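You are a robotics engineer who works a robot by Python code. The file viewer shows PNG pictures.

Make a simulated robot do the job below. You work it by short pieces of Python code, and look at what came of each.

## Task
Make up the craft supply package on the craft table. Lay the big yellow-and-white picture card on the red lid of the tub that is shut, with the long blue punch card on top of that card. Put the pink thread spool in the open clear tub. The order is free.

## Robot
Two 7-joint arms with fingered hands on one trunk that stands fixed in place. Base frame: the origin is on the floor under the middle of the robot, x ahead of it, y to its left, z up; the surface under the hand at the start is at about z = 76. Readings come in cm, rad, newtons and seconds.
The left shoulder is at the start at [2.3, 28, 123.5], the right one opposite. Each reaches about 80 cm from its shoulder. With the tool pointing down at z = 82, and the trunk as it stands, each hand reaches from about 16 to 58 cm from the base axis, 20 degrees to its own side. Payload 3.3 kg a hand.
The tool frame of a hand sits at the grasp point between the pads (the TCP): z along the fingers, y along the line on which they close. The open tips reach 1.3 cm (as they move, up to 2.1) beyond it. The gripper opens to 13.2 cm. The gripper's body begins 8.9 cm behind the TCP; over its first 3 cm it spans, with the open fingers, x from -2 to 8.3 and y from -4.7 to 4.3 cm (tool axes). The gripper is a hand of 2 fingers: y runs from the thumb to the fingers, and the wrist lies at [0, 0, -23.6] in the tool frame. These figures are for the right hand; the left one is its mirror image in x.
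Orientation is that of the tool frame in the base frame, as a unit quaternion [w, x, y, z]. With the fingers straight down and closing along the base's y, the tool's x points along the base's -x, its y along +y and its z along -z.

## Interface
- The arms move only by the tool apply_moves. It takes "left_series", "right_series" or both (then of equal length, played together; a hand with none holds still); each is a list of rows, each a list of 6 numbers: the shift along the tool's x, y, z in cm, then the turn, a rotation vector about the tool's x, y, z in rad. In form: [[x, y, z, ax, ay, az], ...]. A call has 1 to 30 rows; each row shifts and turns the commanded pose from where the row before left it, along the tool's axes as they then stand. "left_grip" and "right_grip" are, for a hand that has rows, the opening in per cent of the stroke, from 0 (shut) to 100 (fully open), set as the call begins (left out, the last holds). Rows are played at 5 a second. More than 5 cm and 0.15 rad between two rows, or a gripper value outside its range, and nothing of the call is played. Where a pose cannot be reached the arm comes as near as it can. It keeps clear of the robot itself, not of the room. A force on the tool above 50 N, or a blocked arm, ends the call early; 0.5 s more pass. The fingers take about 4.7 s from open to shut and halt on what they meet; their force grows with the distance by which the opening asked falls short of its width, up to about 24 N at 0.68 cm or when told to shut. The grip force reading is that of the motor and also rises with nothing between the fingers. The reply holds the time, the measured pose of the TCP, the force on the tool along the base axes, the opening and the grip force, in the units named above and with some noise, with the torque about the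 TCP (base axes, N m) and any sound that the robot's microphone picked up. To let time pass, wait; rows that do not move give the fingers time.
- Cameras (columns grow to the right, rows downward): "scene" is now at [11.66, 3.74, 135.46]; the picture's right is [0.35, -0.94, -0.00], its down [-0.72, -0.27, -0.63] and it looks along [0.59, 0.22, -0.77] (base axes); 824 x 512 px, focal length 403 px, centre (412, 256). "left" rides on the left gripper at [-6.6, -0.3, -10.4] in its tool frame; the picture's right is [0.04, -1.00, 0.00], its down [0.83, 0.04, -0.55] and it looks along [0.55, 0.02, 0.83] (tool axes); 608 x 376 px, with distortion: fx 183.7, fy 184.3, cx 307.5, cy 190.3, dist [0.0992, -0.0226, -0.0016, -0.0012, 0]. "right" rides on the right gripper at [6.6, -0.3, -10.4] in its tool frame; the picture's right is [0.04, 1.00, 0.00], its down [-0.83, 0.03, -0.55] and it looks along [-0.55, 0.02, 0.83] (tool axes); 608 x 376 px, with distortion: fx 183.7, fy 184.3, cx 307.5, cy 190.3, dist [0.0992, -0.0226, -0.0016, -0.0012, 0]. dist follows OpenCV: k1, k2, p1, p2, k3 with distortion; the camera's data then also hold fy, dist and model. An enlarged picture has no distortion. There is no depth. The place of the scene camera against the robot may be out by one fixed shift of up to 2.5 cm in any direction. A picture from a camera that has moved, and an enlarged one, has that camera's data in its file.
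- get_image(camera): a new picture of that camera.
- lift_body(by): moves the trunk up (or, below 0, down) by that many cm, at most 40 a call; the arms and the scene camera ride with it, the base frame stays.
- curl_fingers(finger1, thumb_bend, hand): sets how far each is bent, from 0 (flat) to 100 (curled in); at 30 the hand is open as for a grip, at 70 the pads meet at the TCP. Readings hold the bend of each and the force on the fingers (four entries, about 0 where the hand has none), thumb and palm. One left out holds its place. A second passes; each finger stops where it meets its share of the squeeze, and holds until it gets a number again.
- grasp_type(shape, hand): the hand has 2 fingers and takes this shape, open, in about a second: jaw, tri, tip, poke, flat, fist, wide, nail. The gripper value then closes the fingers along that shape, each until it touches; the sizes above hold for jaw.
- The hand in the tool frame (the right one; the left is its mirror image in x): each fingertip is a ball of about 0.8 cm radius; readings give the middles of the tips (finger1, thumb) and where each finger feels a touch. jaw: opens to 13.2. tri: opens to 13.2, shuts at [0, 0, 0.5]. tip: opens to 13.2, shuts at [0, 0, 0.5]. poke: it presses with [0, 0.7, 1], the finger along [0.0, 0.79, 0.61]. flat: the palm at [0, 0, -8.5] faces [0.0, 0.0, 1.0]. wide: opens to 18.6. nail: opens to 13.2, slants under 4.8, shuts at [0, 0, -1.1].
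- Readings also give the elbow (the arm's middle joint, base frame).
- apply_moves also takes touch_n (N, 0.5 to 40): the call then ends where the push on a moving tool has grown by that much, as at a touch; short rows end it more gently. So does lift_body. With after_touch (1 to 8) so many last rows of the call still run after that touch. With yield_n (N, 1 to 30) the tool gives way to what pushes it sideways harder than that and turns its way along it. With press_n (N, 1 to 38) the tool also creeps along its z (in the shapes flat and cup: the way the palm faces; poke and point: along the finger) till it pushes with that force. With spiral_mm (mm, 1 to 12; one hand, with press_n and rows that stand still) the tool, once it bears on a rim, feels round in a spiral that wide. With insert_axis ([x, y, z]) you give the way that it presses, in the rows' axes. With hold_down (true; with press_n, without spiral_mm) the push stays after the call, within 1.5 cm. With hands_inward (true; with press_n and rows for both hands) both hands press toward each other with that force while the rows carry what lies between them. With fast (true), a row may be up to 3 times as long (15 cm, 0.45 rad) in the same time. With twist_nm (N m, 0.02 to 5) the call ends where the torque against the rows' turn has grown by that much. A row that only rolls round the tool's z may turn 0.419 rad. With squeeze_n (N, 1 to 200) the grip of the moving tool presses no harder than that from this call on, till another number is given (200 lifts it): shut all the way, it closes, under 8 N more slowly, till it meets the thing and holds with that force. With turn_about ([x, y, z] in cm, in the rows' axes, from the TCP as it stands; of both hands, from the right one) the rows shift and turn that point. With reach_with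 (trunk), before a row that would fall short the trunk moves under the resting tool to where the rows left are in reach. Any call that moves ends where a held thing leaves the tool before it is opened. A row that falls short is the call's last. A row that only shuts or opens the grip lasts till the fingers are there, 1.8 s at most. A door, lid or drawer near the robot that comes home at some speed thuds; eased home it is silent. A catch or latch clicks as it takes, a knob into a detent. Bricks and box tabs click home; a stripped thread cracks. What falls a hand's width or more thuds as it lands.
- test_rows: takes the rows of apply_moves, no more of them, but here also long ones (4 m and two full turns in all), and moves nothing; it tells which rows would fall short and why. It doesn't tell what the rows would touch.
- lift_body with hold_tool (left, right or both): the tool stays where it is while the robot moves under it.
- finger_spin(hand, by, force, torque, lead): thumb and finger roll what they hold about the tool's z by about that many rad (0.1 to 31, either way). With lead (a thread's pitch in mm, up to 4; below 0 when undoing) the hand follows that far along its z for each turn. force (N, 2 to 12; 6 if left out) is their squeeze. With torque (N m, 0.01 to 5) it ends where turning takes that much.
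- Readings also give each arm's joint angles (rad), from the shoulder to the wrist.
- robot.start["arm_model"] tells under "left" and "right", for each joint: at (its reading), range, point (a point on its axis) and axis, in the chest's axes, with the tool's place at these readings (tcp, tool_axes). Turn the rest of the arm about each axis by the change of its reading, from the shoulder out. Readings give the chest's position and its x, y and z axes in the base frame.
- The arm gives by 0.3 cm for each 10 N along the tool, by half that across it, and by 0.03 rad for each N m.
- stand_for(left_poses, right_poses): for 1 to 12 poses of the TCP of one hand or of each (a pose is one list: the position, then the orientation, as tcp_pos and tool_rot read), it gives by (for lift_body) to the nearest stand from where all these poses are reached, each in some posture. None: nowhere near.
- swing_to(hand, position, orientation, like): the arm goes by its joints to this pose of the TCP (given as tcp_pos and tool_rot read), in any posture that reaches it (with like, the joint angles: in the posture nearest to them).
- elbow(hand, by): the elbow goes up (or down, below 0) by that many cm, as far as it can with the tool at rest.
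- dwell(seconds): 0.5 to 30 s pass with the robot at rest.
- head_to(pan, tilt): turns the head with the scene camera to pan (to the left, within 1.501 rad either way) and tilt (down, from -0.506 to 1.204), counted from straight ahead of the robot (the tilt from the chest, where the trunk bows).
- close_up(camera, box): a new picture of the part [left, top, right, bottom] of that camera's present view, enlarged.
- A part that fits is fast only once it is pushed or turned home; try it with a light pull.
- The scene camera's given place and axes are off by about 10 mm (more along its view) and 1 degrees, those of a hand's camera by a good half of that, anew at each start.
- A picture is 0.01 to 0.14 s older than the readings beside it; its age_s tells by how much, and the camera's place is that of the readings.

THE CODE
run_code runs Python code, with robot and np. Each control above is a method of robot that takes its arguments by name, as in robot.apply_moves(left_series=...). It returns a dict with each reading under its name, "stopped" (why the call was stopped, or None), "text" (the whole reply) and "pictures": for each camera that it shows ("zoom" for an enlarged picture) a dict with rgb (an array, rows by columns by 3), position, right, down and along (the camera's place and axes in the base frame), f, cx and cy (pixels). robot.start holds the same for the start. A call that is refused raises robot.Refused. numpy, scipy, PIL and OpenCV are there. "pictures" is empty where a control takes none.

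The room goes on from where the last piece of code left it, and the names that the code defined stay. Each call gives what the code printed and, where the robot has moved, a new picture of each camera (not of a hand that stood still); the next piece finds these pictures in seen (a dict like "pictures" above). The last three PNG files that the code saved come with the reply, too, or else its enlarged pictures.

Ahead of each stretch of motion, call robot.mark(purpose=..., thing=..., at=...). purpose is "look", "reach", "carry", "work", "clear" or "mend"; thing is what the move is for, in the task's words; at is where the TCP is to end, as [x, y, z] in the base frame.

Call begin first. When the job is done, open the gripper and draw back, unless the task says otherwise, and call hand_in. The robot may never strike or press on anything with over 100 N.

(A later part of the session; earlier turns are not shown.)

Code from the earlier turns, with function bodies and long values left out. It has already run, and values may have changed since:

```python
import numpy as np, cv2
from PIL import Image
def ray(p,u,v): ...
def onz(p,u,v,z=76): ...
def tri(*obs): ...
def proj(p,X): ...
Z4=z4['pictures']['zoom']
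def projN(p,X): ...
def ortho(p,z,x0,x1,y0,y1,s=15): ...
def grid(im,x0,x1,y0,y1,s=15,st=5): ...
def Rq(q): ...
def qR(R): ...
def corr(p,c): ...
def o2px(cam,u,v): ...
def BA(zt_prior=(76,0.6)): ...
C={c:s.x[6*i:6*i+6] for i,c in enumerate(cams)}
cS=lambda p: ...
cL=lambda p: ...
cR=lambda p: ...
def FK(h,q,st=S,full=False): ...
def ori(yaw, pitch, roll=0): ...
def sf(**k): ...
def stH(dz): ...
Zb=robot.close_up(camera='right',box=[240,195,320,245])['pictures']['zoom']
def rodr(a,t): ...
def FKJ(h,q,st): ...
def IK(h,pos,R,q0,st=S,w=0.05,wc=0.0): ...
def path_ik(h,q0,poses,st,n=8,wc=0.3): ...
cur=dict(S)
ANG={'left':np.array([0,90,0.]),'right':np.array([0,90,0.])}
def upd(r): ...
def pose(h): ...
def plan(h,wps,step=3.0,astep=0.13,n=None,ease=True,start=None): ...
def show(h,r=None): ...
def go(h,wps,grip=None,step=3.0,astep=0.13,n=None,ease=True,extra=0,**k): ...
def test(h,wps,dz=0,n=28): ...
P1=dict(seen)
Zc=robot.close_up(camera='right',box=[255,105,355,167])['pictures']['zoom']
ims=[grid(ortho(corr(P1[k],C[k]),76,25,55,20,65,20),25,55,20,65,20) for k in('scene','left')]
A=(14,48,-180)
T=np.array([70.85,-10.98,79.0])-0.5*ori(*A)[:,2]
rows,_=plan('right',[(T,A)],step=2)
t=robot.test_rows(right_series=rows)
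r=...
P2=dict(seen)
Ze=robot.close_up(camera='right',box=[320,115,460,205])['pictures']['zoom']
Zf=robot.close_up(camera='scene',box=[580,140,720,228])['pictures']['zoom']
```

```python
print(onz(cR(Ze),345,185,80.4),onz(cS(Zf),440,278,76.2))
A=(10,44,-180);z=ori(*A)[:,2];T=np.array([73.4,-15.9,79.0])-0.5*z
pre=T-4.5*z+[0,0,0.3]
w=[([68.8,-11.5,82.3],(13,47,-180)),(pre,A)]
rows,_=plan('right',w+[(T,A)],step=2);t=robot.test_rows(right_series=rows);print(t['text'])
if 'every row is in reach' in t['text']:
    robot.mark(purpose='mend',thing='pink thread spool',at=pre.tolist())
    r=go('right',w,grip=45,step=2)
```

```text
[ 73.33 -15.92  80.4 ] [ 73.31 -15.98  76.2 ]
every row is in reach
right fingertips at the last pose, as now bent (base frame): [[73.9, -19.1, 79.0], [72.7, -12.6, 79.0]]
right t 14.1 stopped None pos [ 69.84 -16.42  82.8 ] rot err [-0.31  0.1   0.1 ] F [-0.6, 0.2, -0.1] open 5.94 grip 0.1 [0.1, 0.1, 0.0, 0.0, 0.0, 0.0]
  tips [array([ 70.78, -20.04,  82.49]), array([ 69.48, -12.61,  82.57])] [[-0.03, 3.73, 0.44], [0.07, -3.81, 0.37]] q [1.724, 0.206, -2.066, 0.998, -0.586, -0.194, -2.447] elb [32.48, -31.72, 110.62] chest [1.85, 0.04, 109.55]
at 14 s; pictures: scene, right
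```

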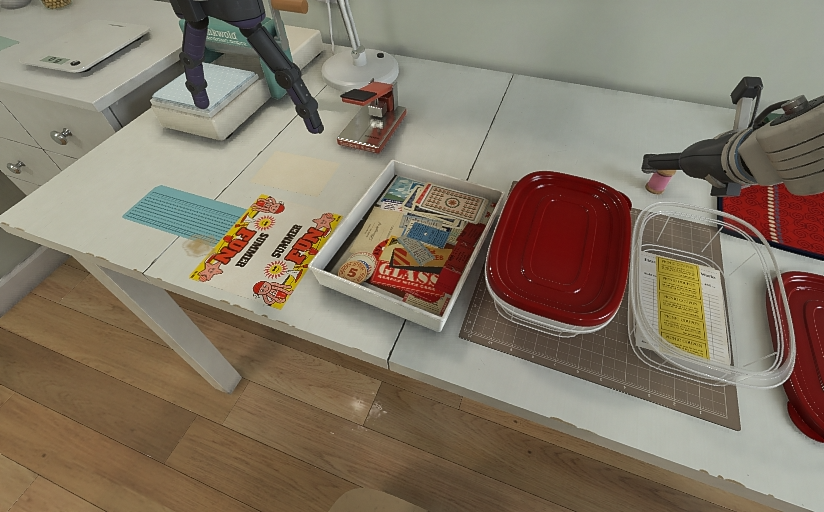

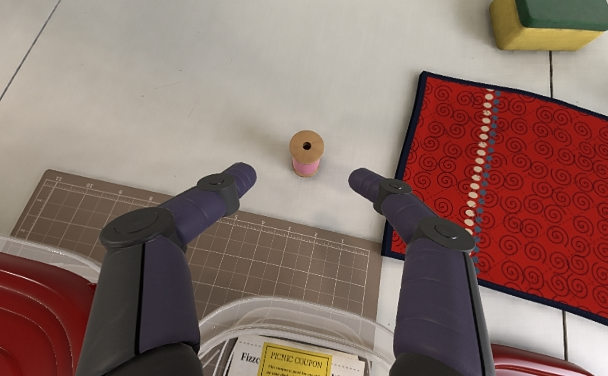

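```python
sp=onz(cR(seen['right']),307,146,80.4);print(sp,tri((cR(seen['right']),307,146),(cR(Ze),345,185)))
T=np.array([73.3,-15.95,79.0])-0.5*z
robot.mark(purpose='reach',thing='pink thread spool',at=T.tolist())
r=go('right',[(T,A)],grip=35,step=2)
```

```text
[ 73.4  -15.96  80.4 ] (array([ 73.4 , -15.96,  80.34]), [0.03, 0.03])
right t 15.5 stopped None pos [ 73.05 -15.84  79.24] rot err [ 0.07 -0.07  0.12] F [-0.8, 0.9, 0.0] open 4.55 grip 0.1 [0.0, 0.0, 0.0, 0.0, 0.0, 0.0]
  tips [array([ 73.99, -18.79,  78.87]), array([ 72.8 , -12.58,  78.89])] [[0.02, 3.07, 0.55], [-0.03, -3.25, 0.48]] q [1.559, -0.002, -2.126, 0.492, -0.494, 0.028, -2.543] elb [32.34, -25.53, 105.85] chest [1.85, 0.06, 109.55]
at 15 s; pictures: scene, right
```

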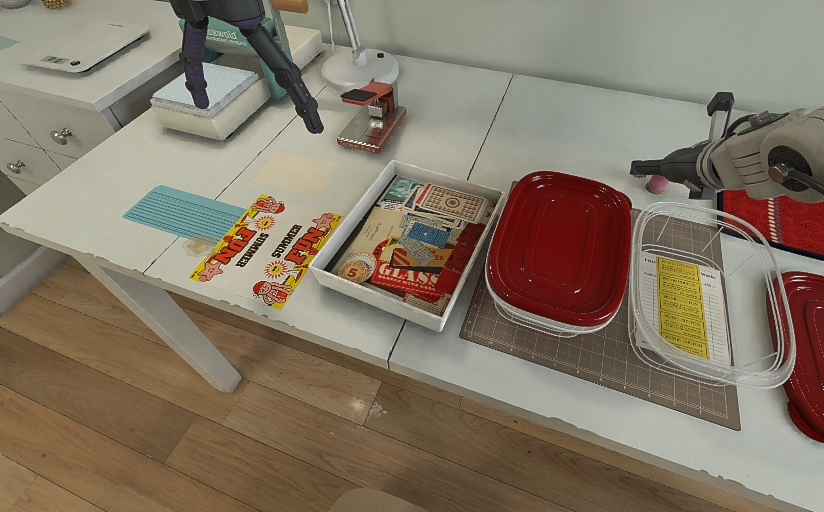

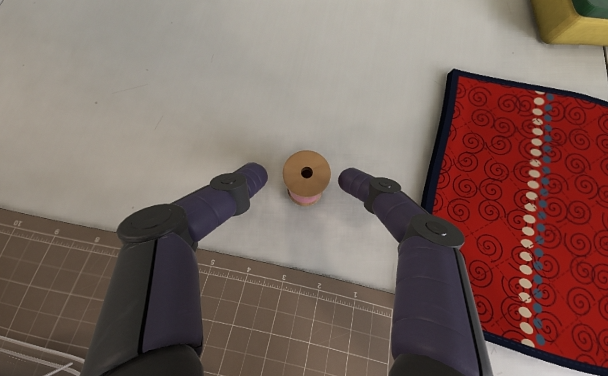

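```python
print(onz(cR(seen['right']),307,173,80.35))
r=upd(robot.apply_moves(right_series=[[0]*6],right_grip=0,squeeze_n=8));show('right',r)
```

```text
[ 73.47 -15.94  80.35]
right t 17.5 stopped None pos [ 73.06 -15.84  79.24] rot err [ 0.07 -0.07  0.12] F [0.7, -0.2, -0.4] open 1.42 grip 8.6 [6.5, 0.0, 0.0, 0.0, 6.7, 0.0]
  tips [array([ 73.77, -17.51,  78.92]), array([ 73.08, -14.67,  79.  ])] [[0.05, 1.77, 0.51], [-0.02, -1.15, 0.33]] q [1.559, -0.002, -2.126, 0.494, -0.494, 0.026, -2.541] elb [32.34, -25.53, 105.85] chest [1.85, 0.06, 109.55]
at 17 s; pictures: scene, right
```

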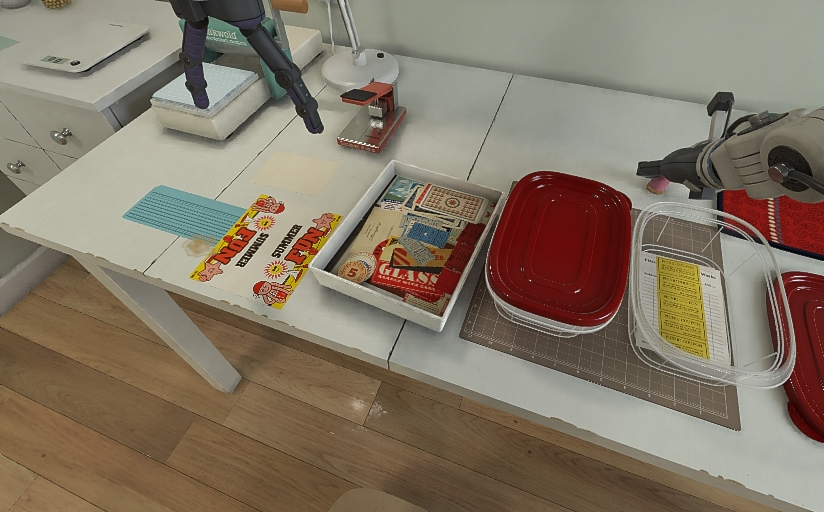

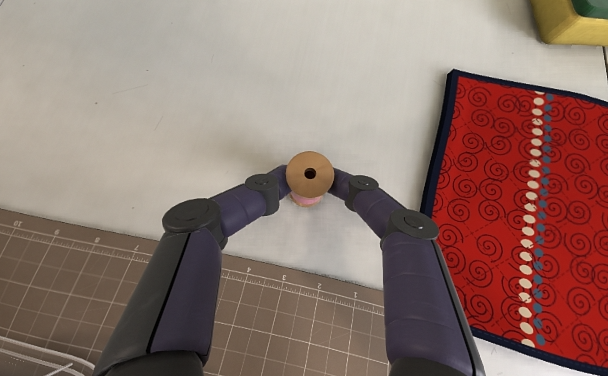

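```python
print([l for l in r['text'].split('\n') if 'touch' in l])
robot.mark(purpose='carry',thing='pink thread spool',at=[53,-18.2,79.9])
r=go('right',[([71.5,-16.1,84.5],(10,44,-180)),([65,-17,89],(7,44,-180)),([57,-18,89],(3,44,-180)),([53,-18.1,85.5],(1,44,-180))],step=2.5)
```

```text
['right_touch: [[-0.04, 1.17, 0.5], [0.03, -0.52, 0.41]]']
right t 20.5 stopped None pos [ 52.73 -18.12  85.5 ] rot err [ 0.2  -0.05 -0.29] F [-0.3, -0.7, 0.0] open 1.43 grip 7.8 [6.9, 0.1, 0.1, 0.1, 6.9, 0.0]
  tips [array([ 53.15, -19.88,  85.18]), array([ 52.94, -16.97,  85.26])] [[0.05, 1.77, 0.51], [-0.02, -1.15, 0.33]] q [1.908, 0.412, -1.977, 1.988, -1.159, -0.695, -1.625] elb [30.27, -37.31, 115.76] chest [1.79, 0.03, 109.55]
at 20 s; pictures: scene, right
```

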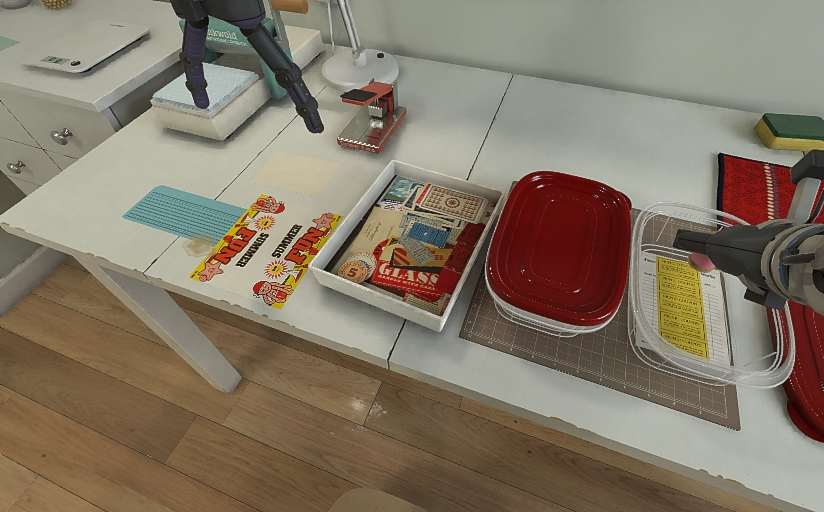

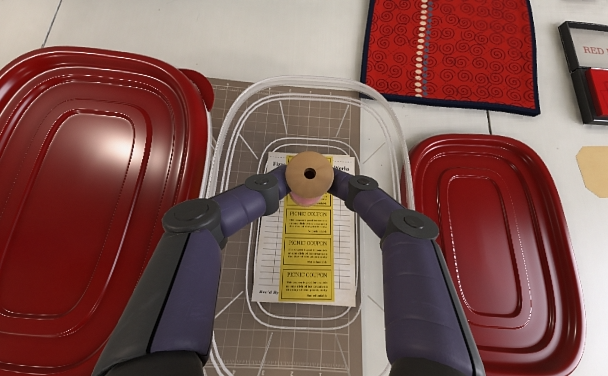

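```python
P3=dict(seen)
a=tri((cR(P3['right']),252,301),(cR(Z4),255,82));b=tri((cR(P3['right']),356,306),(cR(Z4),173,79));print(a,b)
zf=(a[0][2]+b[0][2])/2
r=go('right',[([52.7,-18.1,79.24+(zf-76)-0.4],(1,44,-180))],step=0.5,touch_n=2.0)
```

```text
(array([ 43.05, -14.81,  78.41]), [0.86, 0.86]) (array([ 42.99, -23.81,  76.3 ]), [0.06, 0.06])
right t 23.5 stopped None pos [ 52.84 -18.23  80.18] rot err [ 0.11 -0.05 -0.08] F [-0.2, 0.4, -0.3] open 1.43 grip 8.2 [6.9, 0.0, 0.0, 0.0, 6.9, 0.1]
  tips [array([ 53.27, -19.99,  79.86]), array([ 53.05, -17.08,  79.94])] [[0.05, 1.77, 0.51], [-0.02, -1.15, 0.33]] q [1.775, 0.407, -2.037, 1.918, -1.021, -0.815, -1.731] elb [30.76, -37.45, 112.15] chest [1.79, 0.02, 109.55]
at 24 s; pictures: scene, right
```

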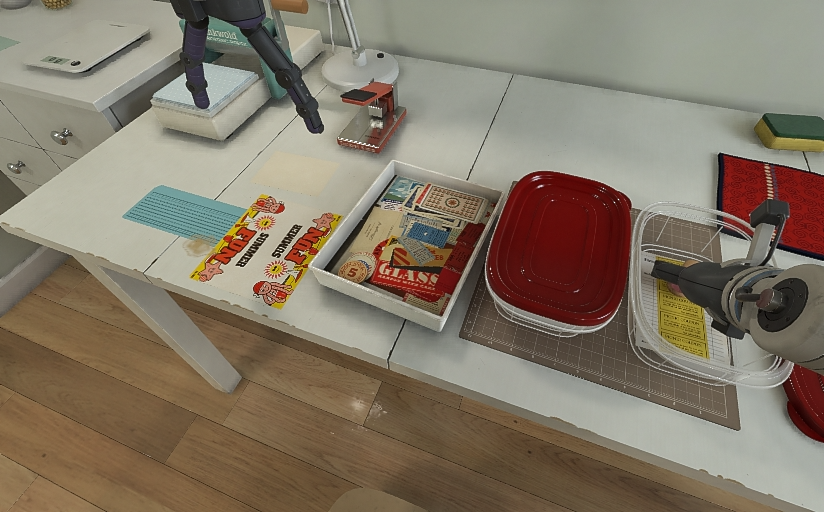

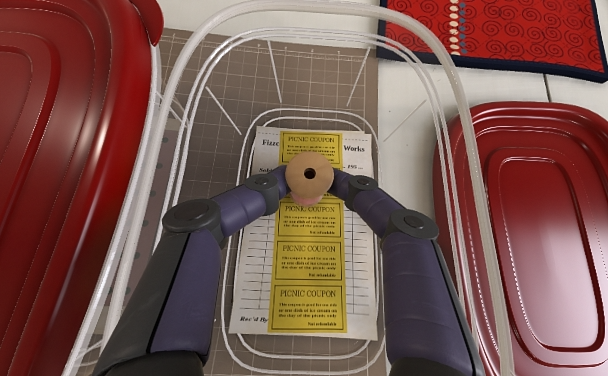

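```python
r=go('right',[([52.84,-18.23,79.1],(1,44,-180))],step=0.2,ease=False,touch_n=2.0)
```

```text
right t 25.0 stopped stopped in row 5 (right hand): the force on the tool changed by as much as was asked; the commanded pose now lies on the row's line, as far along as the tool got pos [ 52.91 -18.13  79.78] rot err [ 0.11 -0.05 -0.08] F [0.5, 0.1, 0.2] open 1.5 grip 8.0 [7.4, 0.0, 0.0, 0.1, 7.3, 0.0]
  tips [array([ 53.2 , -19.81,  79.49]), array([ 53.14, -16.86,  79.48])] [[-0.02, 1.69, 0.39], [-0.04, -1.27, 0.39]] q [1.765, 0.403, -2.04, 1.909, -1.011, -0.822, -1.74] elb [30.94, -37.13, 111.82] chest [1.77, 0.02, 109.55]
at 25 s; pictures: scene, right
```

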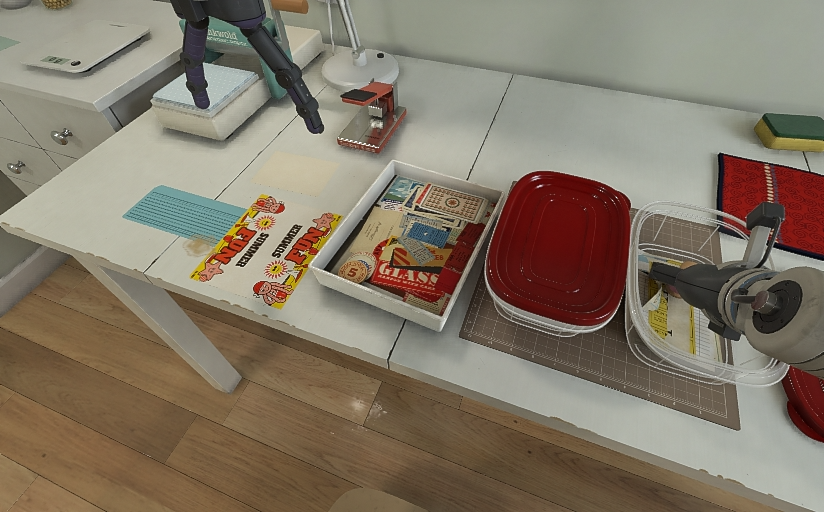

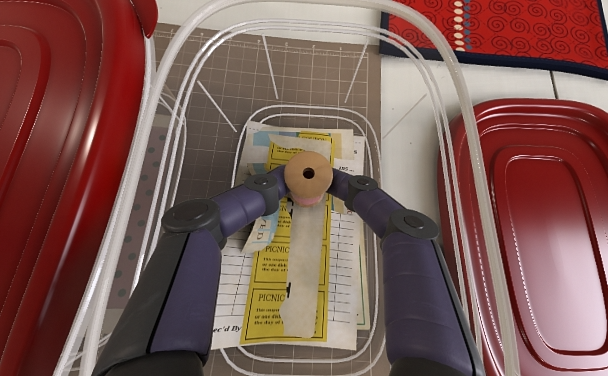

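```python
print(r['text'][-900:])
Zg=robot.close_up(camera='right',box=[130,110,490,360]);print(Zg['text'])
Zh=robot.close_up(camera='scene',box=[580,200,824,390])
```

```text
ight_tool_rot: [-0.004, 0.92, 0.007, 0.391]
right_force: [0.5, 0.1, 0.2]
right_wrist_torque: [0.0, 0.02, 0.01]
right_opening: 1.5
right_finger_force: 8.0
right_shape: jaw
right_bend: [65.0, 67.0]
right_finger forces: [7.4, 0.0, 0.0, 0.1, 7.3, 0.0]
right_fingertips: [[-0.02, 1.69, 0.39], [-0.04, -1.27, 0.39]]
right_touch: [[-0.05, 1.16, 0.44], [0.02, -0.62, 0.41]]
right_joint angles: [1.765, 0.403, -2.04, 1.909, -1.011, -0.822, -1.74]
right_elbow: [30.94, -37.13, 111.82]
right joints allow a turn about the tool's z of: [5.236, -1.396]
trunk travel left (down, up): [-37.7, 38.4]
chest position: [1.77, 0.02, 109.55]
chest axes: [[0.9978, -0.0001, -0.0667], [0.0, 1.0, -0.0005], [0.0667, 0.0004, 0.9978]]
head pan, tilt: [0.356, 0.88]
stopped in row 5 (right hand): the force on the tool changed by as much as was asked; the commanded pose now lies on the row's line, as far along as the tool got
1.58 times; it has an f, cx and cy of its own
at 28 s; pictures: 087_zoom.png, 088_zoom.png
```

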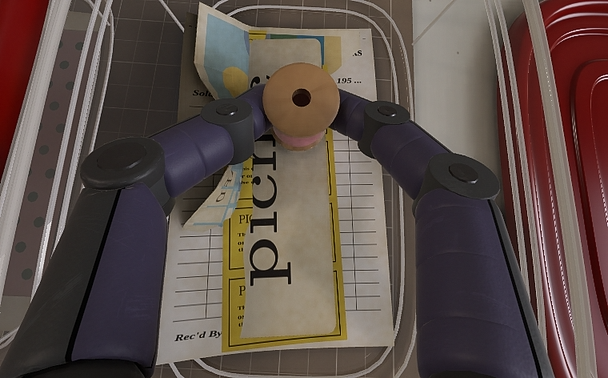

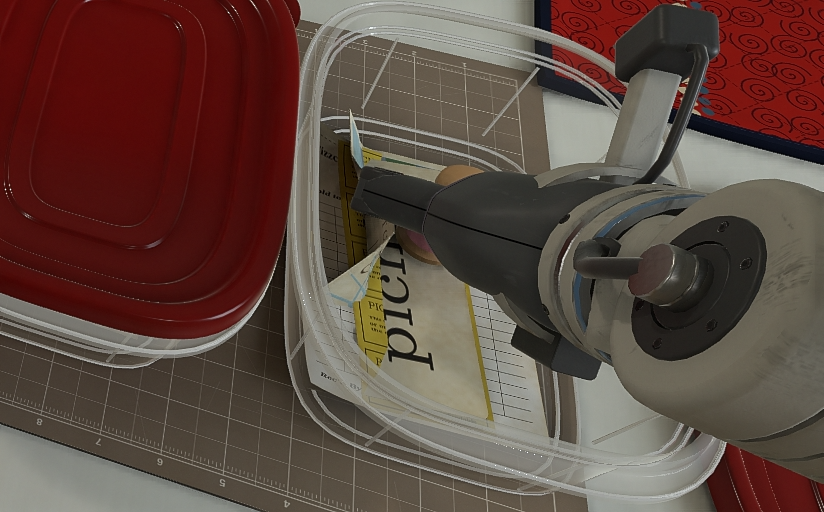

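```python
robot.mark(purpose='clear',thing='pink thread spool',at=[47,-22,94])
r=upd(robot.apply_moves(right_series=[[0]*6],right_grip=34));show('right',r)
r=go('right',[([51.5,-18.3,85],(1,44,-180)),([47,-22,94],(5,50,-180))],step=3)
```

```text
right t 29.9 stopped None pos [ 52.92 -18.13  79.73] rot err [ 0.28 -0.05  0.11] F [0.1, 0.0, 0.6] open 4.67 grip 0.0 [0.1, 0.0, 0.0, 0.0, 0.1, 0.0]
  tips [array([ 53.36, -21.23,  79.38]), array([ 53.15, -15.  ,  79.4 ])] [[0.02, 3.11, 0.51], [-0.05, -3.12, 0.45]] q [1.765, 0.403, -2.04, 1.909, -1.011, -0.822, -1.74] elb [31.14, -37.23, 111.86] chest [1.79, 0.02, 109.55]
right t 32.1 stopped None pos [ 46.85 -22.12  94.15] rot err [-0.44  0.06  0.21] F [-0.4, -0.4, 0.7] open 4.66 grip 0.1 [0.0, 0.0, 0.1, 0.0, 0.0, 0.0]
  tips [array([ 47.47, -25.19,  93.79]), array([ 46.82, -18.99,  93.75])] [[0.02, 3.11, 0.51], [-0.05, -3.12, 0.45]] q [2.286, 0.606, -1.969, 2.26, -1.204, -0.297, -1.618] elb [24.23, -42.44, 124.14] chest [1.73, 0.04, 109.53]
at 32 s; pictures: scene, right
```

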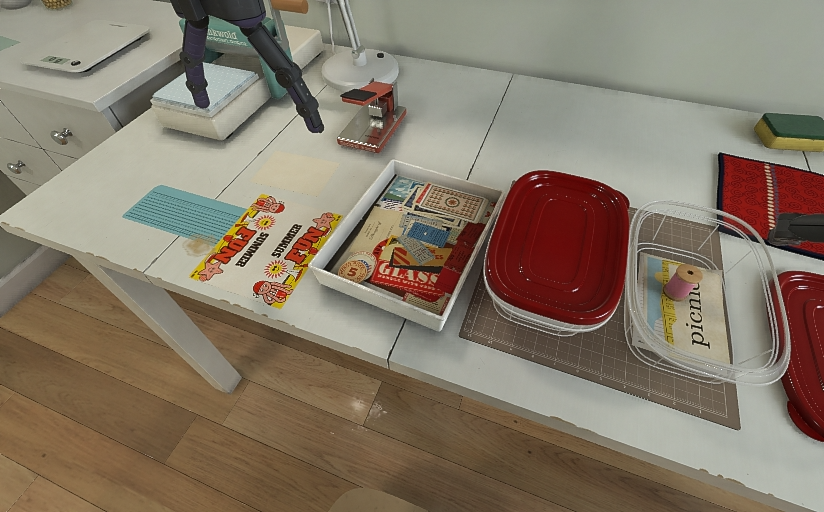

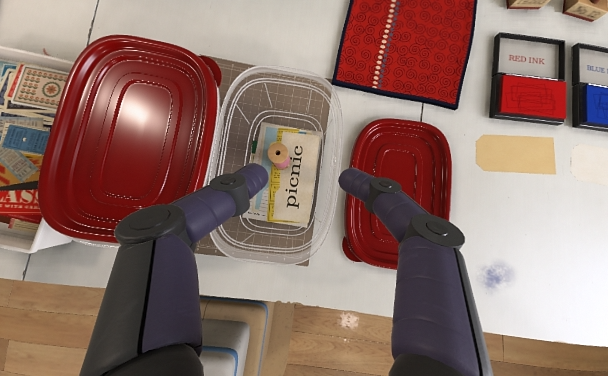

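```python
P4=dict(seen)
a=robot.close_up(camera='right',box=[190,100,390,250]);print(a['text'])
b=robot.close_up(camera='scene',box=[580,200,824,390])
g1=robot.get_image(camera='right')['pictures']['right'];g2=robot.get_image(camera='scene')['pictures']['scene']
ims=[grid(ortho(p,83,35,67,-30,12,16),35,67,-30,12,16) for p in(cR(g1),cS(g2))]
Image.fromarray(np.hstack(ims)).save('o.png')
Image.fromarray(a['pictures']['zoom']['rgb']).save('a.png');Image.fromarray(b['pictures']['zoom']['rgb']).save('b.png')
```

```text
2.57 times; it has an f, cx and cy of its own
at 32 s; pictures: o.png, a.png, b.png
```

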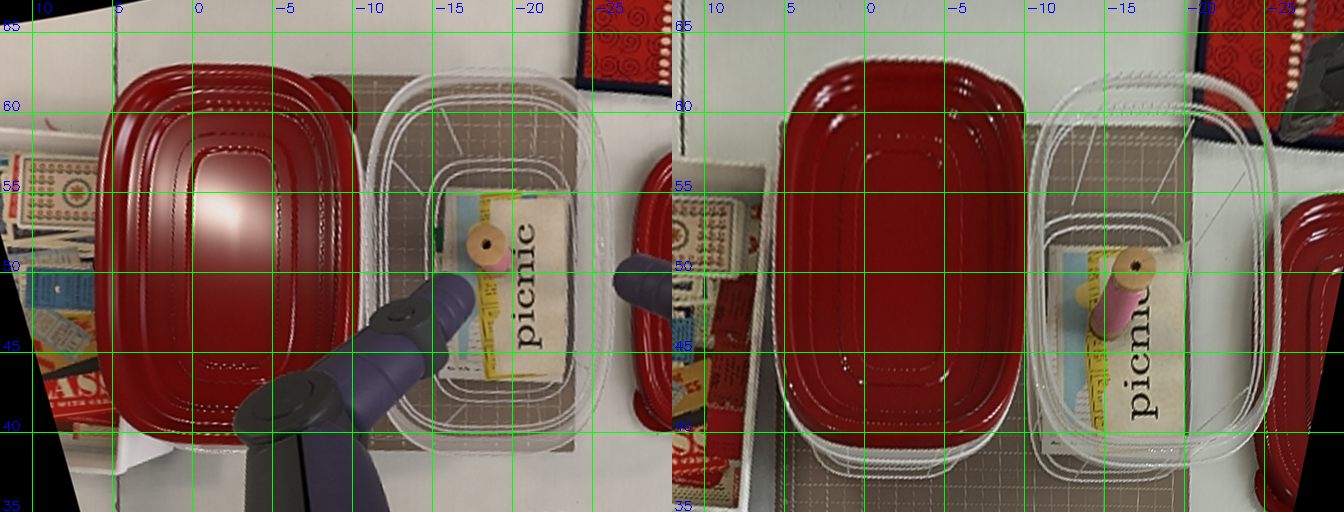

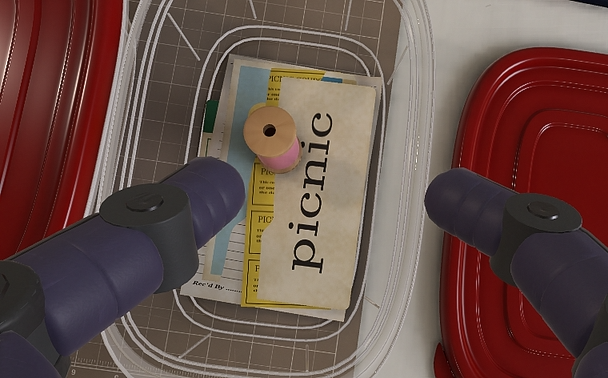

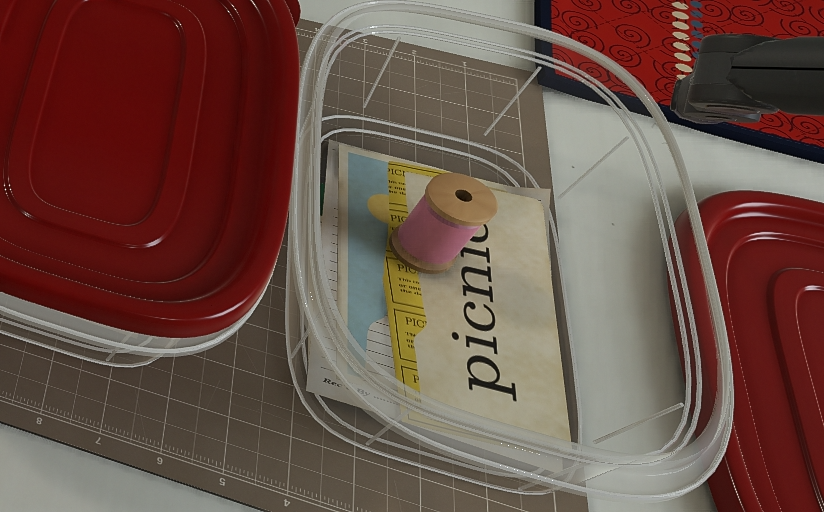

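```python
q0=np.array(cur['left_joint angles'])
A=(-30,30,0);H=np.array([39,37.5,86.])
for like in([-0.1,1.2,-0.3,2.2,-0.1,0,2.6],[0,0.7,0,2.2,0,0,2.0],[0,1.7,-0.8,2.2,0.3,0,2.8]):
    q1,e=IK('left',H,ori(*A),like,cur,w=0.3);print(q1,e)
    for t in np.linspace(0,1,9):
        p,R,P,_=FKJ('left',q0+(q1-q0)*t,cur);print('   ',p,'z',R[:,2],'elb',P[3])
```

```text
[-0.65  1.05  0.72  2.24 -0.74 -0.03  2.77] 0.010948438468382874
    [45.19 33.35 96.65] z [ 0.  0. -1.] elb [ 24.78  39.25 125.75]
    [42.32 22.55 87.48] z [-0.15 -0.26 -0.95] elb [ 28.3   40.76 117.41]
    [38.57 13.87 83.65] z [-0.23 -0.53 -0.82] elb [ 28.54  42.54 108.78]
    [36.94  9.18 83.48] z [-0.18 -0.76 -0.62] elb [ 25.72  44.54 101.03]
    [37.91  9.45 84.2 ] z [-0.01 -0.89 -0.45] elb [20.45 46.68 95.19]
    [39.85 14.36 84.09] z [ 0.24 -0.9  -0.37] elb [13.7  48.83 92.01]
    [40.81 22.31 83.48] z [ 0.48 -0.79 -0.38] elb [ 6.69 50.87 91.77]
    [40.23 30.86 83.81] z [ 0.65 -0.62 -0.44] elb [ 0.63 52.67 94.2 ]
    [39.01 37.5  85.99] z [ 0.75 -0.43 -0.5 ] elb [-3.51 54.15 98.53]
[-0.57  1.01  0.71  2.24 -0.83 -0.04  2.76] 0.01105890740318484
    [45.19 33.35 96.65] z [ 0.  0. -1.] elb [ 24.78  39.25 125.75]
    [42.34 22.64 87.78] z [-0.14 -0.25 -0.96] elb [ 28.29  40.61 117.68]
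    [38.59 13.96 84.06] z [-0.23 -0.51 -0.83] elb [ 28.72  42.24 109.26]
    [36.83  9.05 83.97] z [-0.2  -0.74 -0.64] elb [ 26.22  44.12 101.57]
    [37.69  8.92 84.85] z [-0.04 -0.88 -0.47] elb [21.31 46.15 95.57]
    [39.7  13.4  84.92] z [ 0.2  -0.91 -0.37] elb [14.8  48.23 91.99]
    [40.89 21.15 84.25] z [ 0.45 -0.81 -0.37] elb [ 7.79 50.22 91.21]
    [40.43 29.99 84.22] z [ 0.64 -0.63 -0.44] elb [ 1.42 52.02 93.09]
    [39.01 37.5  85.99] z [ 0.75 -0.43 -0.5 ] elb [-3.34 53.53 97.06]
[ 0.07  1.91 -0.88  2.25  0.38 -0.01  2.92] 0.001735052521831233
    [45.19 33.35 96.65] z [ 0.  0. -1.] elb [ 24.78  39.25 125.75]
    [44.58 28.75 86.75] z [-0.05 -0.25 -0.97] elb [ 26.2   43.66 118.47]
    [42.9  24.83 80.4 ] z [-0.03 -0.49 -0.87] elb [ 24.68  47.67 111.68]
    [41.61 23.29 77.18] z [ 0.08 -0.66 -0.75] elb [ 20.74  51.14 106.58]
    [40.97 24.85 76.1 ] z [ 0.25 -0.72 -0.65] elb [ 15.4   53.93 104.05]
    [40.46 28.91 76.61] z [ 0.44 -0.68 -0.58] elb [  9.97  55.9  104.43]
    [39.76 33.74 78.68] z [ 0.6  -0.58 -0.55] elb [  5.79  56.96 107.41]
    [39.15 37.17 82.12] z [ 0.7  -0.48 -0.53] elb [  3.94  57.04 112.1 ]
    [39.  37.5 86. ] z [ 0.75 -0.43 -0.5 ] elb [  4.99  56.08 117.22]
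at 32 s; pictures: none, as the robot has not moved
```

```python
HP=np.array([[0,8.3,1.3],[0,-8.3,1.3],[-8.3,2,-9],[-8.3,-2,-9],[5,0,-14],[0,0,0]])
for H,A in[([39,38,93],(-30,30,0)),([38,42,92],(-30,30,0)),([40,42,92],(-25,22,0)),([40,40,93],(-20,20,0)),([42,40,92],(-25,25,0))]:
  for like in([-0.1,1.2,-0.3,2.2,-0.1,0,2.6],[-0.6,1.0,0.7,2.2,-0.7,0,2.7]):
    q1,e=IK('left',np.array(H,float),ori(*A),like,cur,w=0.3)
    T=[FKJ('left',q0+(q1-q0)*t,cur) for t in np.linspace(0,1,30)]
    pts=np.array([p+HP@R.T for p,R,_,_ in T]).reshape(-1,3);tc=np.array([t[0] for t in T])
    print(H,A,q1,round(e,2),'lowest',pts[pts[:,2].argmin()],'tcp min',tc.min(0),'max',tc.max(0))
```

```text
[39, 38, 93] (-30, 30, 0) [-0.32  1.02  0.89  2.3  -1.18  0.03  3.  ] 0.07 lowest [39.5  17.6  82.38] tcp min [37.1  10.31 87.08] max [45.19 38.03 96.65]
[39, 38, 93] (-30, 30, 0) [-0.34  1.03  0.9   2.3  -1.17  0.04  3.  ] 0.08 lowest [39.5  17.65 82.26] tcp min [37.1  10.29 87.01] max [45.19 38.04 96.65]
[38, 42, 92] (-30, 30, 0) [-0.55  1.03  1.04  2.18 -1.09  0.15  2.86] 0.01 lowest [39.85 18.45 81.12] tcp min [37.16  9.85 86.8 ] max [45.19 42.   96.65]
[38, 42, 92] (-30, 30, 0) [-0.66  1.06  1.07  2.19 -1.01  0.17  2.87] 0.0 lowest [39.73 18.97 80.28] tcp min [37.12  9.74 86.35] max [45.19 42.   96.65]
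[40, 42, 92] (-25, 22, 0) [-0.64  0.97  0.94  2.2  -0.8   0.08  2.81] 0.01 lowest [40.97 17.1  80.63] tcp min [37.49  7.32 85.7 ] max [45.19 42.   96.65]
[40, 42, 92] (-25, 22, 0) [-0.65  0.97  0.94  2.2  -0.8   0.08  2.81] 0.0 lowest [40.96 17.13 80.6 ] tcp min [37.48  7.32 85.68] max [45.19 42.   96.65]
[40, 40, 93] (-20, 20, 0) [-0.67  0.94  0.91  2.35 -0.71 -0.1   2.9 ] 0.01 lowest [41.8  13.65 81.08] tcp min [37.08  5.94 85.  ] max [45.19 40.   96.65]
[40, 40, 93] (-20, 20, 0) [-0.64  0.93  0.91  2.35 -0.74 -0.1   2.9 ] 0.0 lowest [41.78 13.43 81.34] tcp min [37.04  5.91 85.12] max [45.19 40.   96.65]
[42, 40, 92] (-25, 25, 0) [-0.51  1.07  0.81  2.22 -0.83 -0.03  2.91] 0.01 lowest [42.14 17.57 79.51] tcp min [38.64  9.44 85.3 ] max [45.19 40.   96.65]
[42, 40, 92] (-25, 25, 0) [-0.57  1.09  0.83  2.22 -0.78 -0.03  2.91] 0.0 lowest [42.09 18.09 79.  ] tcp min [38.66  9.54 85.04] max [45.19 40.   96.65]
at 32 s; pictures: none, as the robot has not moved
```

```python
res=[]
for H in([40,38,94],[42,38,96],[42,40,98],[40,44,96],[42,38,100]):
 for A in((-30,30,20),(-30,30,45),(-30,15,20),(-40,25,10)):
  for like in([0.2,0.9,0.3,2.2,-0.8,0,2.3],[0.5,0.7,0.2,2.1,-1.0,-0.4,2.3],[0.5,1.3,-0.5,2.2,-0.5,0,2.5]):
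    q1,e=IK('left',np.array(H,float),ori(*A),like,cur,w=0.3,wc=0.2)
    if e>0.1: continue
    T=[FKJ('left',q0+(q1-q0)*t,cur) for t in np.linspace(0,1,20)]
    pts=np.array([p+HP@R.T for p,R,_,_ in T]).reshape(-1,3);tc=np.array([t[0] for t in T])
    res.append((pts[:,2].min(),H,A,q1,tc[:,1].min(),T[-1][2][3]))
for x in sorted(res,key=lambda x:-x[0])[:40]: print(round(x[0],1),*x[1:4],round(x[4],1),x[5])
```

```text
87.1 [42, 38, 100] (-40, 25, 10) [ 0.15  1.11  0.68  2.04 -1.35  0.25  2.72] 13.9 [ 6.34 54.83 98.56]
87.0 [42, 38, 100] (-30, 30, 45) [ 0.16  1.18  0.67  2.21 -1.36  0.08  2.41] 15.0 [  6.31  55.5  100.35]
86.7 [42, 38, 100] (-30, 15, 20) [-0.02  0.87  0.87  2.24 -1.25  0.07  2.59] 8.4 [ 3.6  51.64 92.46]
86.6 [40, 44, 96] (-30, 15, 20) [-0.18  0.82  1.01  2.02 -1.29  0.22  2.29] 8.0 [ 0.35 50.79 91.56]
86.6 [42, 40, 98] (-30, 15, 20) [-0.07  0.84  0.89  2.15 -1.25  0.11  2.46] 8.1 [ 2.62 51.05 91.68]
86.5 [42, 38, 100] (-30, 30, 20) [ 0.17  1.17  0.67  2.21 -1.37  0.08  2.84] 15.0 [  6.4   55.45 100.25]
86.1 [42, 40, 98] (-40, 25, 10) [ 0.08  1.09  0.72  1.95 -1.36  0.26  2.59] 13.8 [ 5.54 54.57 97.74]
86.1 [42, 38, 100] (-30, 30, 45) [ 0.01  1.24  0.74  2.22 -1.25  0.09  2.42] 15.0 [  4.88  56.07 101.83]
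86.0 [42, 40, 98] (-30, 30, 45) [ 0.06  1.12  0.74  2.14 -1.37  0.08  2.27] 14.2 [ 5.31 55.   98.72]
86.0 [42, 38, 100] (-40, 25, 10) [-0.    1.18  0.72  2.05 -1.22  0.28  2.74] 13.9 [  4.71  55.58 100.2 ]
85.9 [42, 38, 96] (-30, 15, 20) [-0.1   0.78  0.84  2.2  -1.2   0.05  2.44] 6.5 [ 1.92 49.89 90.3 ]
85.9 [42, 38, 100] (-30, 15, 20) [-0.16  0.94  0.87  2.25 -1.1   0.09  2.61] 8.5 [ 1.61 52.77 94.24]
85.8 [40, 44, 96] (-30, 15, 20) [-0.32  0.87  1.    2.03 -1.13  0.26  2.32] 7.9 [-1.67 51.76 93.35]
85.7 [42, 40, 98] (-30, 15, 20) [-0.21  0.91  0.89  2.16 -1.09  0.13  2.48] 8.1 [ 0.61 52.24 93.54]
85.6 [42, 40, 98] (-30, 30, 20) [ 0.07  1.12  0.74  2.14 -1.38  0.08  2.71] 14.2 [ 5.44 54.94 98.6 ]
85.5 [42, 38, 100] (-30, 30, 20) [ 0.02  1.24  0.73  2.22 -1.26  0.09  2.85] 15.0 [  4.96  56.04 101.72]
85.5 [40, 38, 94] (-30, 15, 20) [-0.2   0.71  0.9   2.24 -1.19  0.08  2.37] 5.0 [-0.57 48.52 89.15]
85.2 [42, 38, 96] (-40, 25, 10) [ 0.04  1.03  0.69  2.03 -1.32  0.2   2.61] 12.5 [ 5.14 53.81 96.11]
85.1 [40, 44, 96] (-40, 25, 10) [-0.07  1.07  0.87  1.82 -1.43  0.34  2.41] 13.9 [ 3.47 54.5  97.37]
85.0 [40, 44, 96] (-30, 30, 20) [-0.09  1.05  0.93  2.04 -1.44  0.15  2.51] 13.3 [ 3.01 54.36 97.08]
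85.0 [40, 44, 96] (-30, 30, 45) [-0.1   1.06  0.93  2.04 -1.43  0.15  2.08] 13.2 [ 2.87 54.42 97.2 ]
85.0 [42, 40, 98] (-40, 25, 10) [-0.06  1.15  0.74  1.97 -1.24  0.3   2.62] 13.8 [ 4.08 55.27 99.26]
85.0 [42, 38, 96] (-30, 15, 20) [-0.23  0.86  0.82  2.21 -1.03  0.07  2.45] 6.8 [-0.04 51.36 92.37]
84.9 [42, 40, 98] (-30, 30, 45) [-0.08  1.18  0.79  2.15 -1.25  0.1   2.28] 14.2 [  3.86  55.64 100.27]
84.9 [42, 40, 98] (-40, 25, 10) [-0.07  1.16  0.75  1.97 -1.22  0.3   2.62] 13.8 [ 3.93 55.33 99.41]
84.9 [42, 38, 96] (-30, 30, 45) [ 0.03  1.08  0.69  2.21 -1.32  0.01  2.29] 13.1 [ 5.02 54.43 97.36]
84.8 [40, 38, 94] (-40, 25, 10) [-0.08  0.96  0.79  2.08 -1.33  0.21  2.56] 10.9 [ 3.   52.95 94.43]
84.8 [42, 40, 98] (-30, 30, 20) [-0.03  1.16  0.77  2.15 -1.3   0.1   2.71] 14.2 [ 4.38 55.42 99.69]
84.6 [40, 38, 94] (-30, 15, 20) [-0.33  0.78  0.87  2.24 -1.03  0.1   2.39] 5.2 [-2.48 49.98 91.23]
84.5 [42, 38, 96] (-30, 30, 20) [ 0.04  1.07  0.69  2.21 -1.33  0.01  2.72] 13.1 [ 5.13 54.37 97.24]
84.5 [42, 40, 98] (-30, 30, 20) [-0.07  1.18  0.79  2.15 -1.26  0.1   2.72] 14.2 [  3.98  55.59 100.13]
84.2 [40, 44, 96] (-30, 30, 20) [-0.19  1.09  0.96  2.04 -1.35  0.17  2.52] 13.1 [ 1.9  54.79 98.11]
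84.2 [40, 38, 94] (-30, 30, 45) [-0.1   1.    0.81  2.27 -1.34  0.02  2.24] 11.3 [ 2.85 53.47 95.34]
84.1 [40, 38, 94] (-30, 30, 20) [-0.09  0.99  0.81  2.27 -1.34  0.02  2.68] 11.3 [ 2.92 53.42 95.26]
84.0 [40, 44, 96] (-40, 25, 10) [-0.2   1.12  0.89  1.84 -1.31  0.38  2.43] 13.6 [ 2.14 55.03 98.66]
83.9 [42, 38, 96] (-40, 25, 10) [-0.1   1.11  0.7   2.04 -1.17  0.24  2.63] 12.5 [ 3.54 54.78 98.01]
83.9 [40, 44, 96] (-30, 30, 45) [-0.25  1.11  0.98  2.05 -1.31  0.18  2.09] 13.0 [ 1.38 54.98 98.65]
83.9 [40, 44, 96] (-30, 30, 20) [-0.23  1.1   0.97  2.05 -1.33  0.18  2.53] 13.0 [ 1.53 54.93 98.48]
83.8 [40, 44, 96] (-40, 25, 10) [-0.22  1.12  0.9   1.85 -1.3   0.39  2.44] 13.5 [ 1.96 55.1  98.86]
83.8 [42, 38, 96] (-40, 25, 10) [-0.11  1.11  0.71  2.05 -1.16  0.24  2.64] 12.6 [ 3.42 54.86 98.18]
at 32 s; pictures: none, as the robot has not moved
```

```python
A=(-32,26,20);H=[42,39,99.]
q1,e=IK('left',np.array(H),ori(*A),[0.15,1.05,0.72,2.15,-1.37,0.1,2.65],cur,w=0.3,wc=0.1);print(q1,e)
robot.mark(purpose='reach',thing='big yellow-and-white picture card',at=H)
try:
    r=upd(robot.swing_to(hand='left',position=H,orientation=qR(ori(*A)).tolist(),like=q1.tolist()))
    ANG['left']=np.array(A,float);show('left',r);print(r['text'][-400:])
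    test('left',[([41.2,36.2,77.1],(-30,30,0)),([35.5,35.3,77.1],(-30,30,0)),([32,36,82],(-32,22,10)),([23,39,78],(-35,5,70)),([28.5,36,76],(-35,0,90)),([30,34,88],(-35,0,90)),([36,17,90],(-35,0,90)),([38,-2.3,84],(-35,0,90))],n=30)
except robot.Refused as e: print(e)
```

```text
[ 0.06  1.07  0.77  2.15 -1.35  0.11  2.67] 0.0012610509513155878
left t 37.5 stopped None pos [42.   38.94 98.91] rot err [-0.14  0.21 -0.  ] F [-1.2, 1.0, -1.0] open 13.19 grip 0.0 [0.0, 0.0, 0.1, 0.1, 0.0, 0.0]
  tips [array([ 47.03,  44.02, 100.93]), array([37.72, 33.31, 96.42])] [[0.0, 7.41, 0.51], [-0.02, -7.48, 0.53]] q [-0.147, 1.154, 0.852, 2.185, -1.19, 0.141, 2.709] elb [3.11, 55.67, 99.49] chest [1.67, 0.19, 109.59]
es: [0.0, 0.0, 0.0, 0.1, 0.0, 0.1]
right_fingertips: [[0.02, 3.11, 0.51], [-0.05, -3.12, 0.45]]
right_joint angles: [2.281, 0.604, -1.97, 2.255, -1.203, -0.3, -1.621]
right_elbow: [24.34, -42.48, 123.87]
trunk travel left (down, up): [-37.7, 38.4]
chest position: [1.67, 0.19, 109.59]
chest axes: [[0.9979, -0.0001, -0.065], [0.0, 1.0, -0.0011], [0.065, 0.0011, 0.9979]]
head pan, tilt: [0.356, 0.88]
every row is in reach
left fingertips at the last pose, as now bent (base frame): [[38.5, -2.5, 91.4], [38.5, -2.5, 76.5]]
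at 38 s; pictures: scene, left
```

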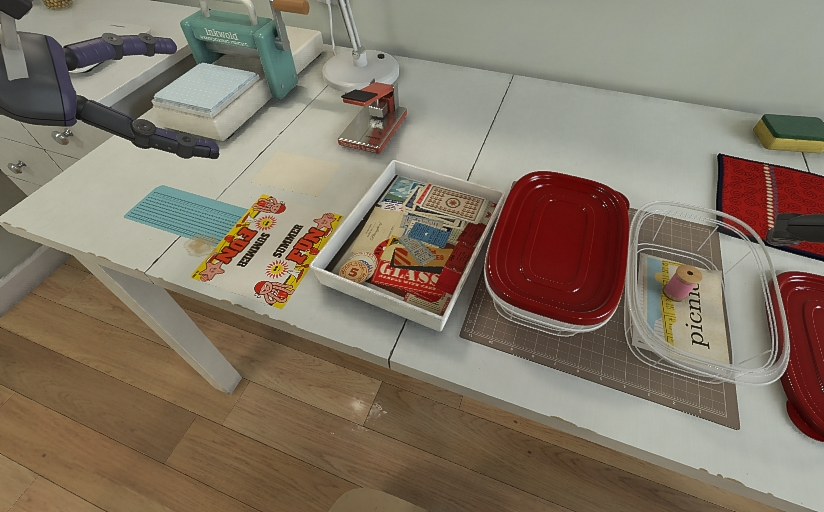

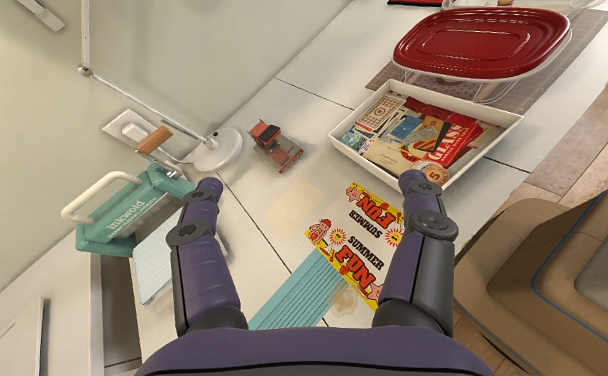

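```python
P5=dict(seen)
A=(-30,33,0)
robot.mark(purpose='reach',thing='big yellow-and-white picture card',at=[41.2,36.2,77.1])
r=go('left',[([41.2,36.2,78.6],A)],grip=36,step=2.5)
Zi=robot.close_up(camera='scene',box=[110,150,370,320])['pictures']['zoom']
```

```text
left t 40.5 stopped None pos [41.23 36.33 78.75] rot err [ 0.19 -0.21 -0.08] F [0.2, -0.1, 0.3] open 4.72 grip 0.1 [0.0, 0.0, 0.0, 0.1, 0.0, 0.1]
  tips [array([43.17, 38.82, 78.44]), array([39.97, 33.35, 78.42])] [[0.04, 3.13, 0.54], [0.05, -3.21, 0.51]] q [-0.25, 0.778, 0.45, 2.075, -1.004, -0.195, 2.51] elb [-0.34, 49.37, 89.67] chest [1.67, 0.16, 109.59]
at 41 s; pictures: scene, left, 100_zoom.png
```

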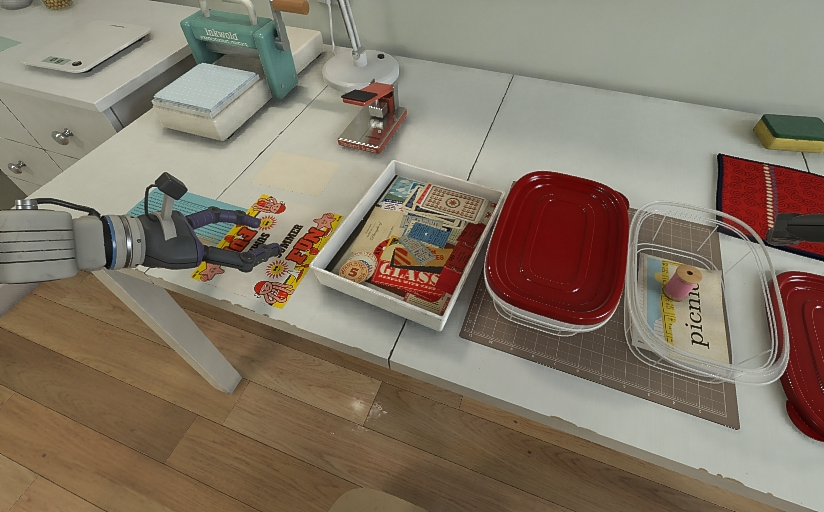

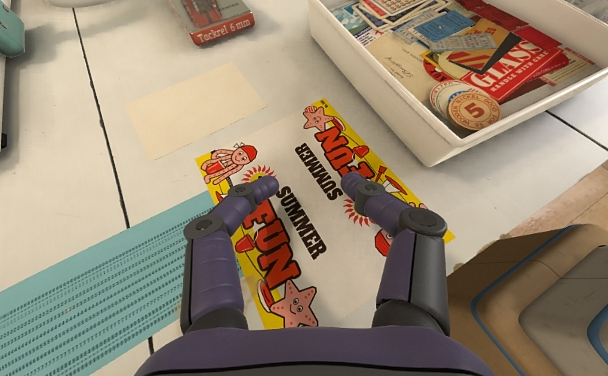

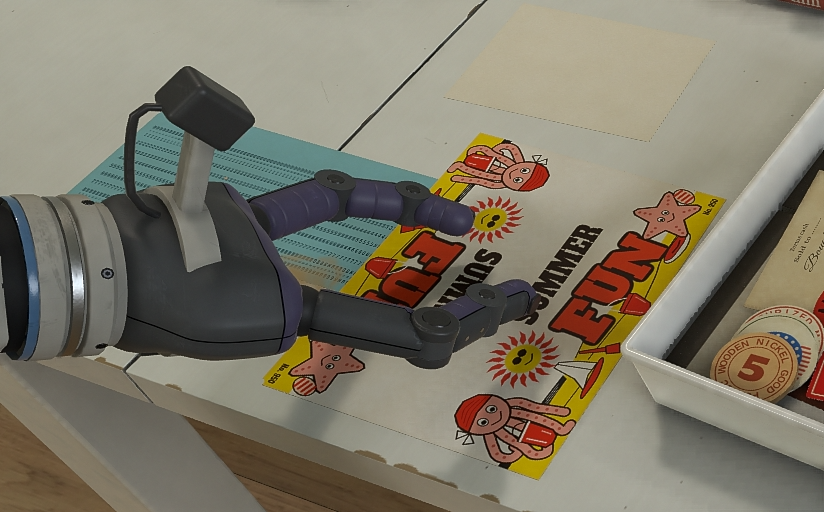

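```python
r=go('left',[([41.23,36.33,76.6],A)],step=0.2,ease=False,touch_n=1.5)
print(r.get('left_touch'))
Zi=robot.close_up(camera='scene',box=[110,150,370,320])['pictures']['zoom']
```

```text
left t 42.9 stopped stopped in row 10 (left hand): the force on the tool changed by as much as was asked; the commanded pose now lies on the row's line, as far along as the tool got pos [41.37 36.37 77.18] rot err [ 0.17 -0.05  0.03] F [0.0, 0.6, 0.8] open 4.77 grip 0.1 [0.1, 0.0, 0.0, 0.0, 0.1, 0.0]
  tips [array([43.31, 38.87, 76.86]), array([40.08, 33.34, 76.93])] [[0.04, 3.13, 0.54], [-0.01, -3.27, 0.46]] q [-0.25, 0.752, 0.424, 2.028, -0.979, -0.19, 2.443] elb [-0.4, 48.78, 89.17] chest [1.67, 0.16, 109.59]
None
at 43 s; pictures: scene, left, 103_zoom.png
```

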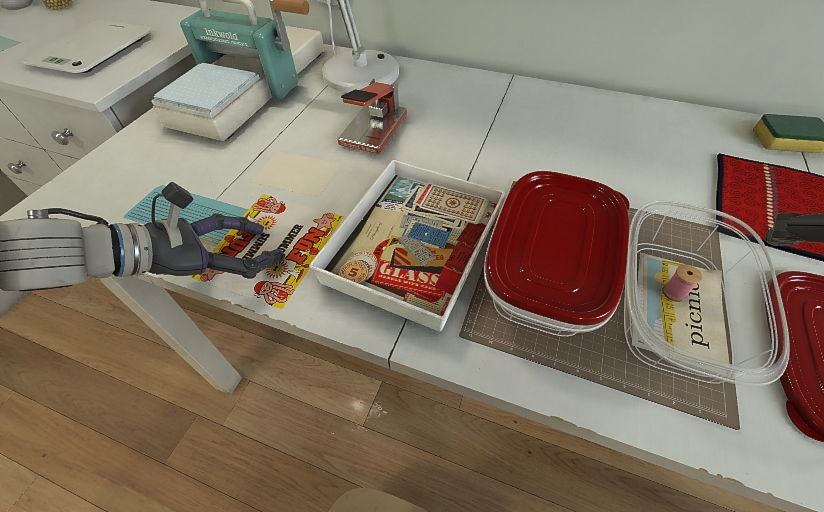

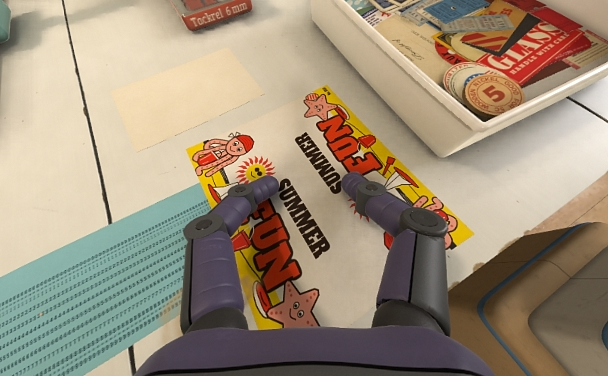

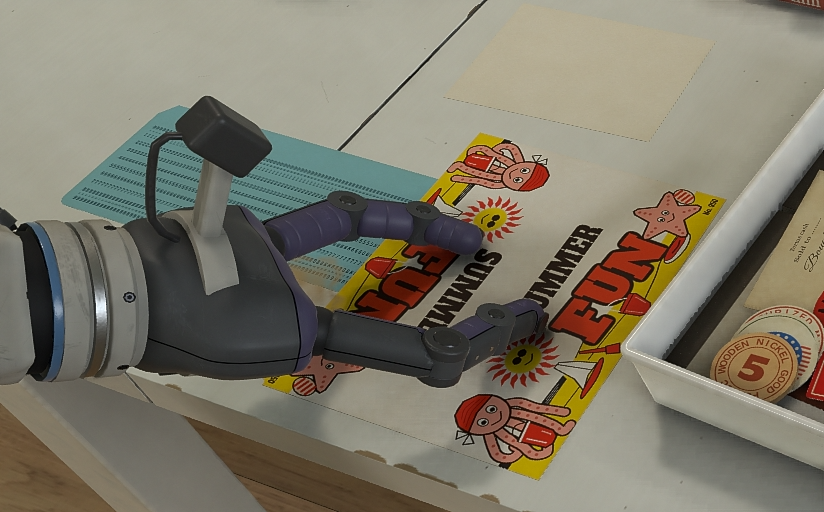

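```python
p,R=pose('left');ax=(R.T@[0,0,-1]).tolist()
T=p+[-5.6,-0.9,0]
robot.mark(purpose='work',thing='big yellow-and-white picture card',at=T.tolist())
rows,_=plan('left',[(T,A)],step=0.5)
try:
    r=upd(robot.apply_moves(left_series=[[0]*6]*2+rows,press_n=2,insert_axis=ax));show('left',r);print(r.get('left_touch'),r['text'][-300:])
except robot.Refused as e: print(e)
Zi=robot.close_up(camera='scene',box=[110,170,370,350])['pictures']['zoom']
```

```text
left t 46.4 stopped None pos [35.79 35.5  77.2 ] rot err [-0.06 -0.15 -0.09] F [0.2, -0.7, 1.0] open 4.43 grip 0.1 [0.1, 0.0, 0.1, 0.0, 1.0, 0.0]
  tips [array([37.39, 37.74, 76.9 ]), array([34.54, 32.72, 76.98])] [[0.11, 2.74, 0.38], [0.01, -3.03, 0.38]] q [-0.489, 0.665, 0.588, 2.197, -0.976, -0.159, 2.429] elb [-6.36, 47.35, 89.83] chest [1.51, -0.03, 109.58]
[None, [0.54, -3.35, 1.32]] 23]
right_elbow: [24.34, -42.48, 123.87]
left joints allow a turn about the tool's z of: [5.585, -0.524]
trunk travel left (down, up): [-37.8, 38.3]
chest position: [1.51, -0.03, 109.58]
chest axes: [[0.9979, 0.0, -0.0645], [0.0, 1.0, -0.0006], [0.0645, 0.0006, 0.9979]]
head pan, tilt: [0.356, 0.88]
at 46 s; pictures: scene, left, 106_zoom.png
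```

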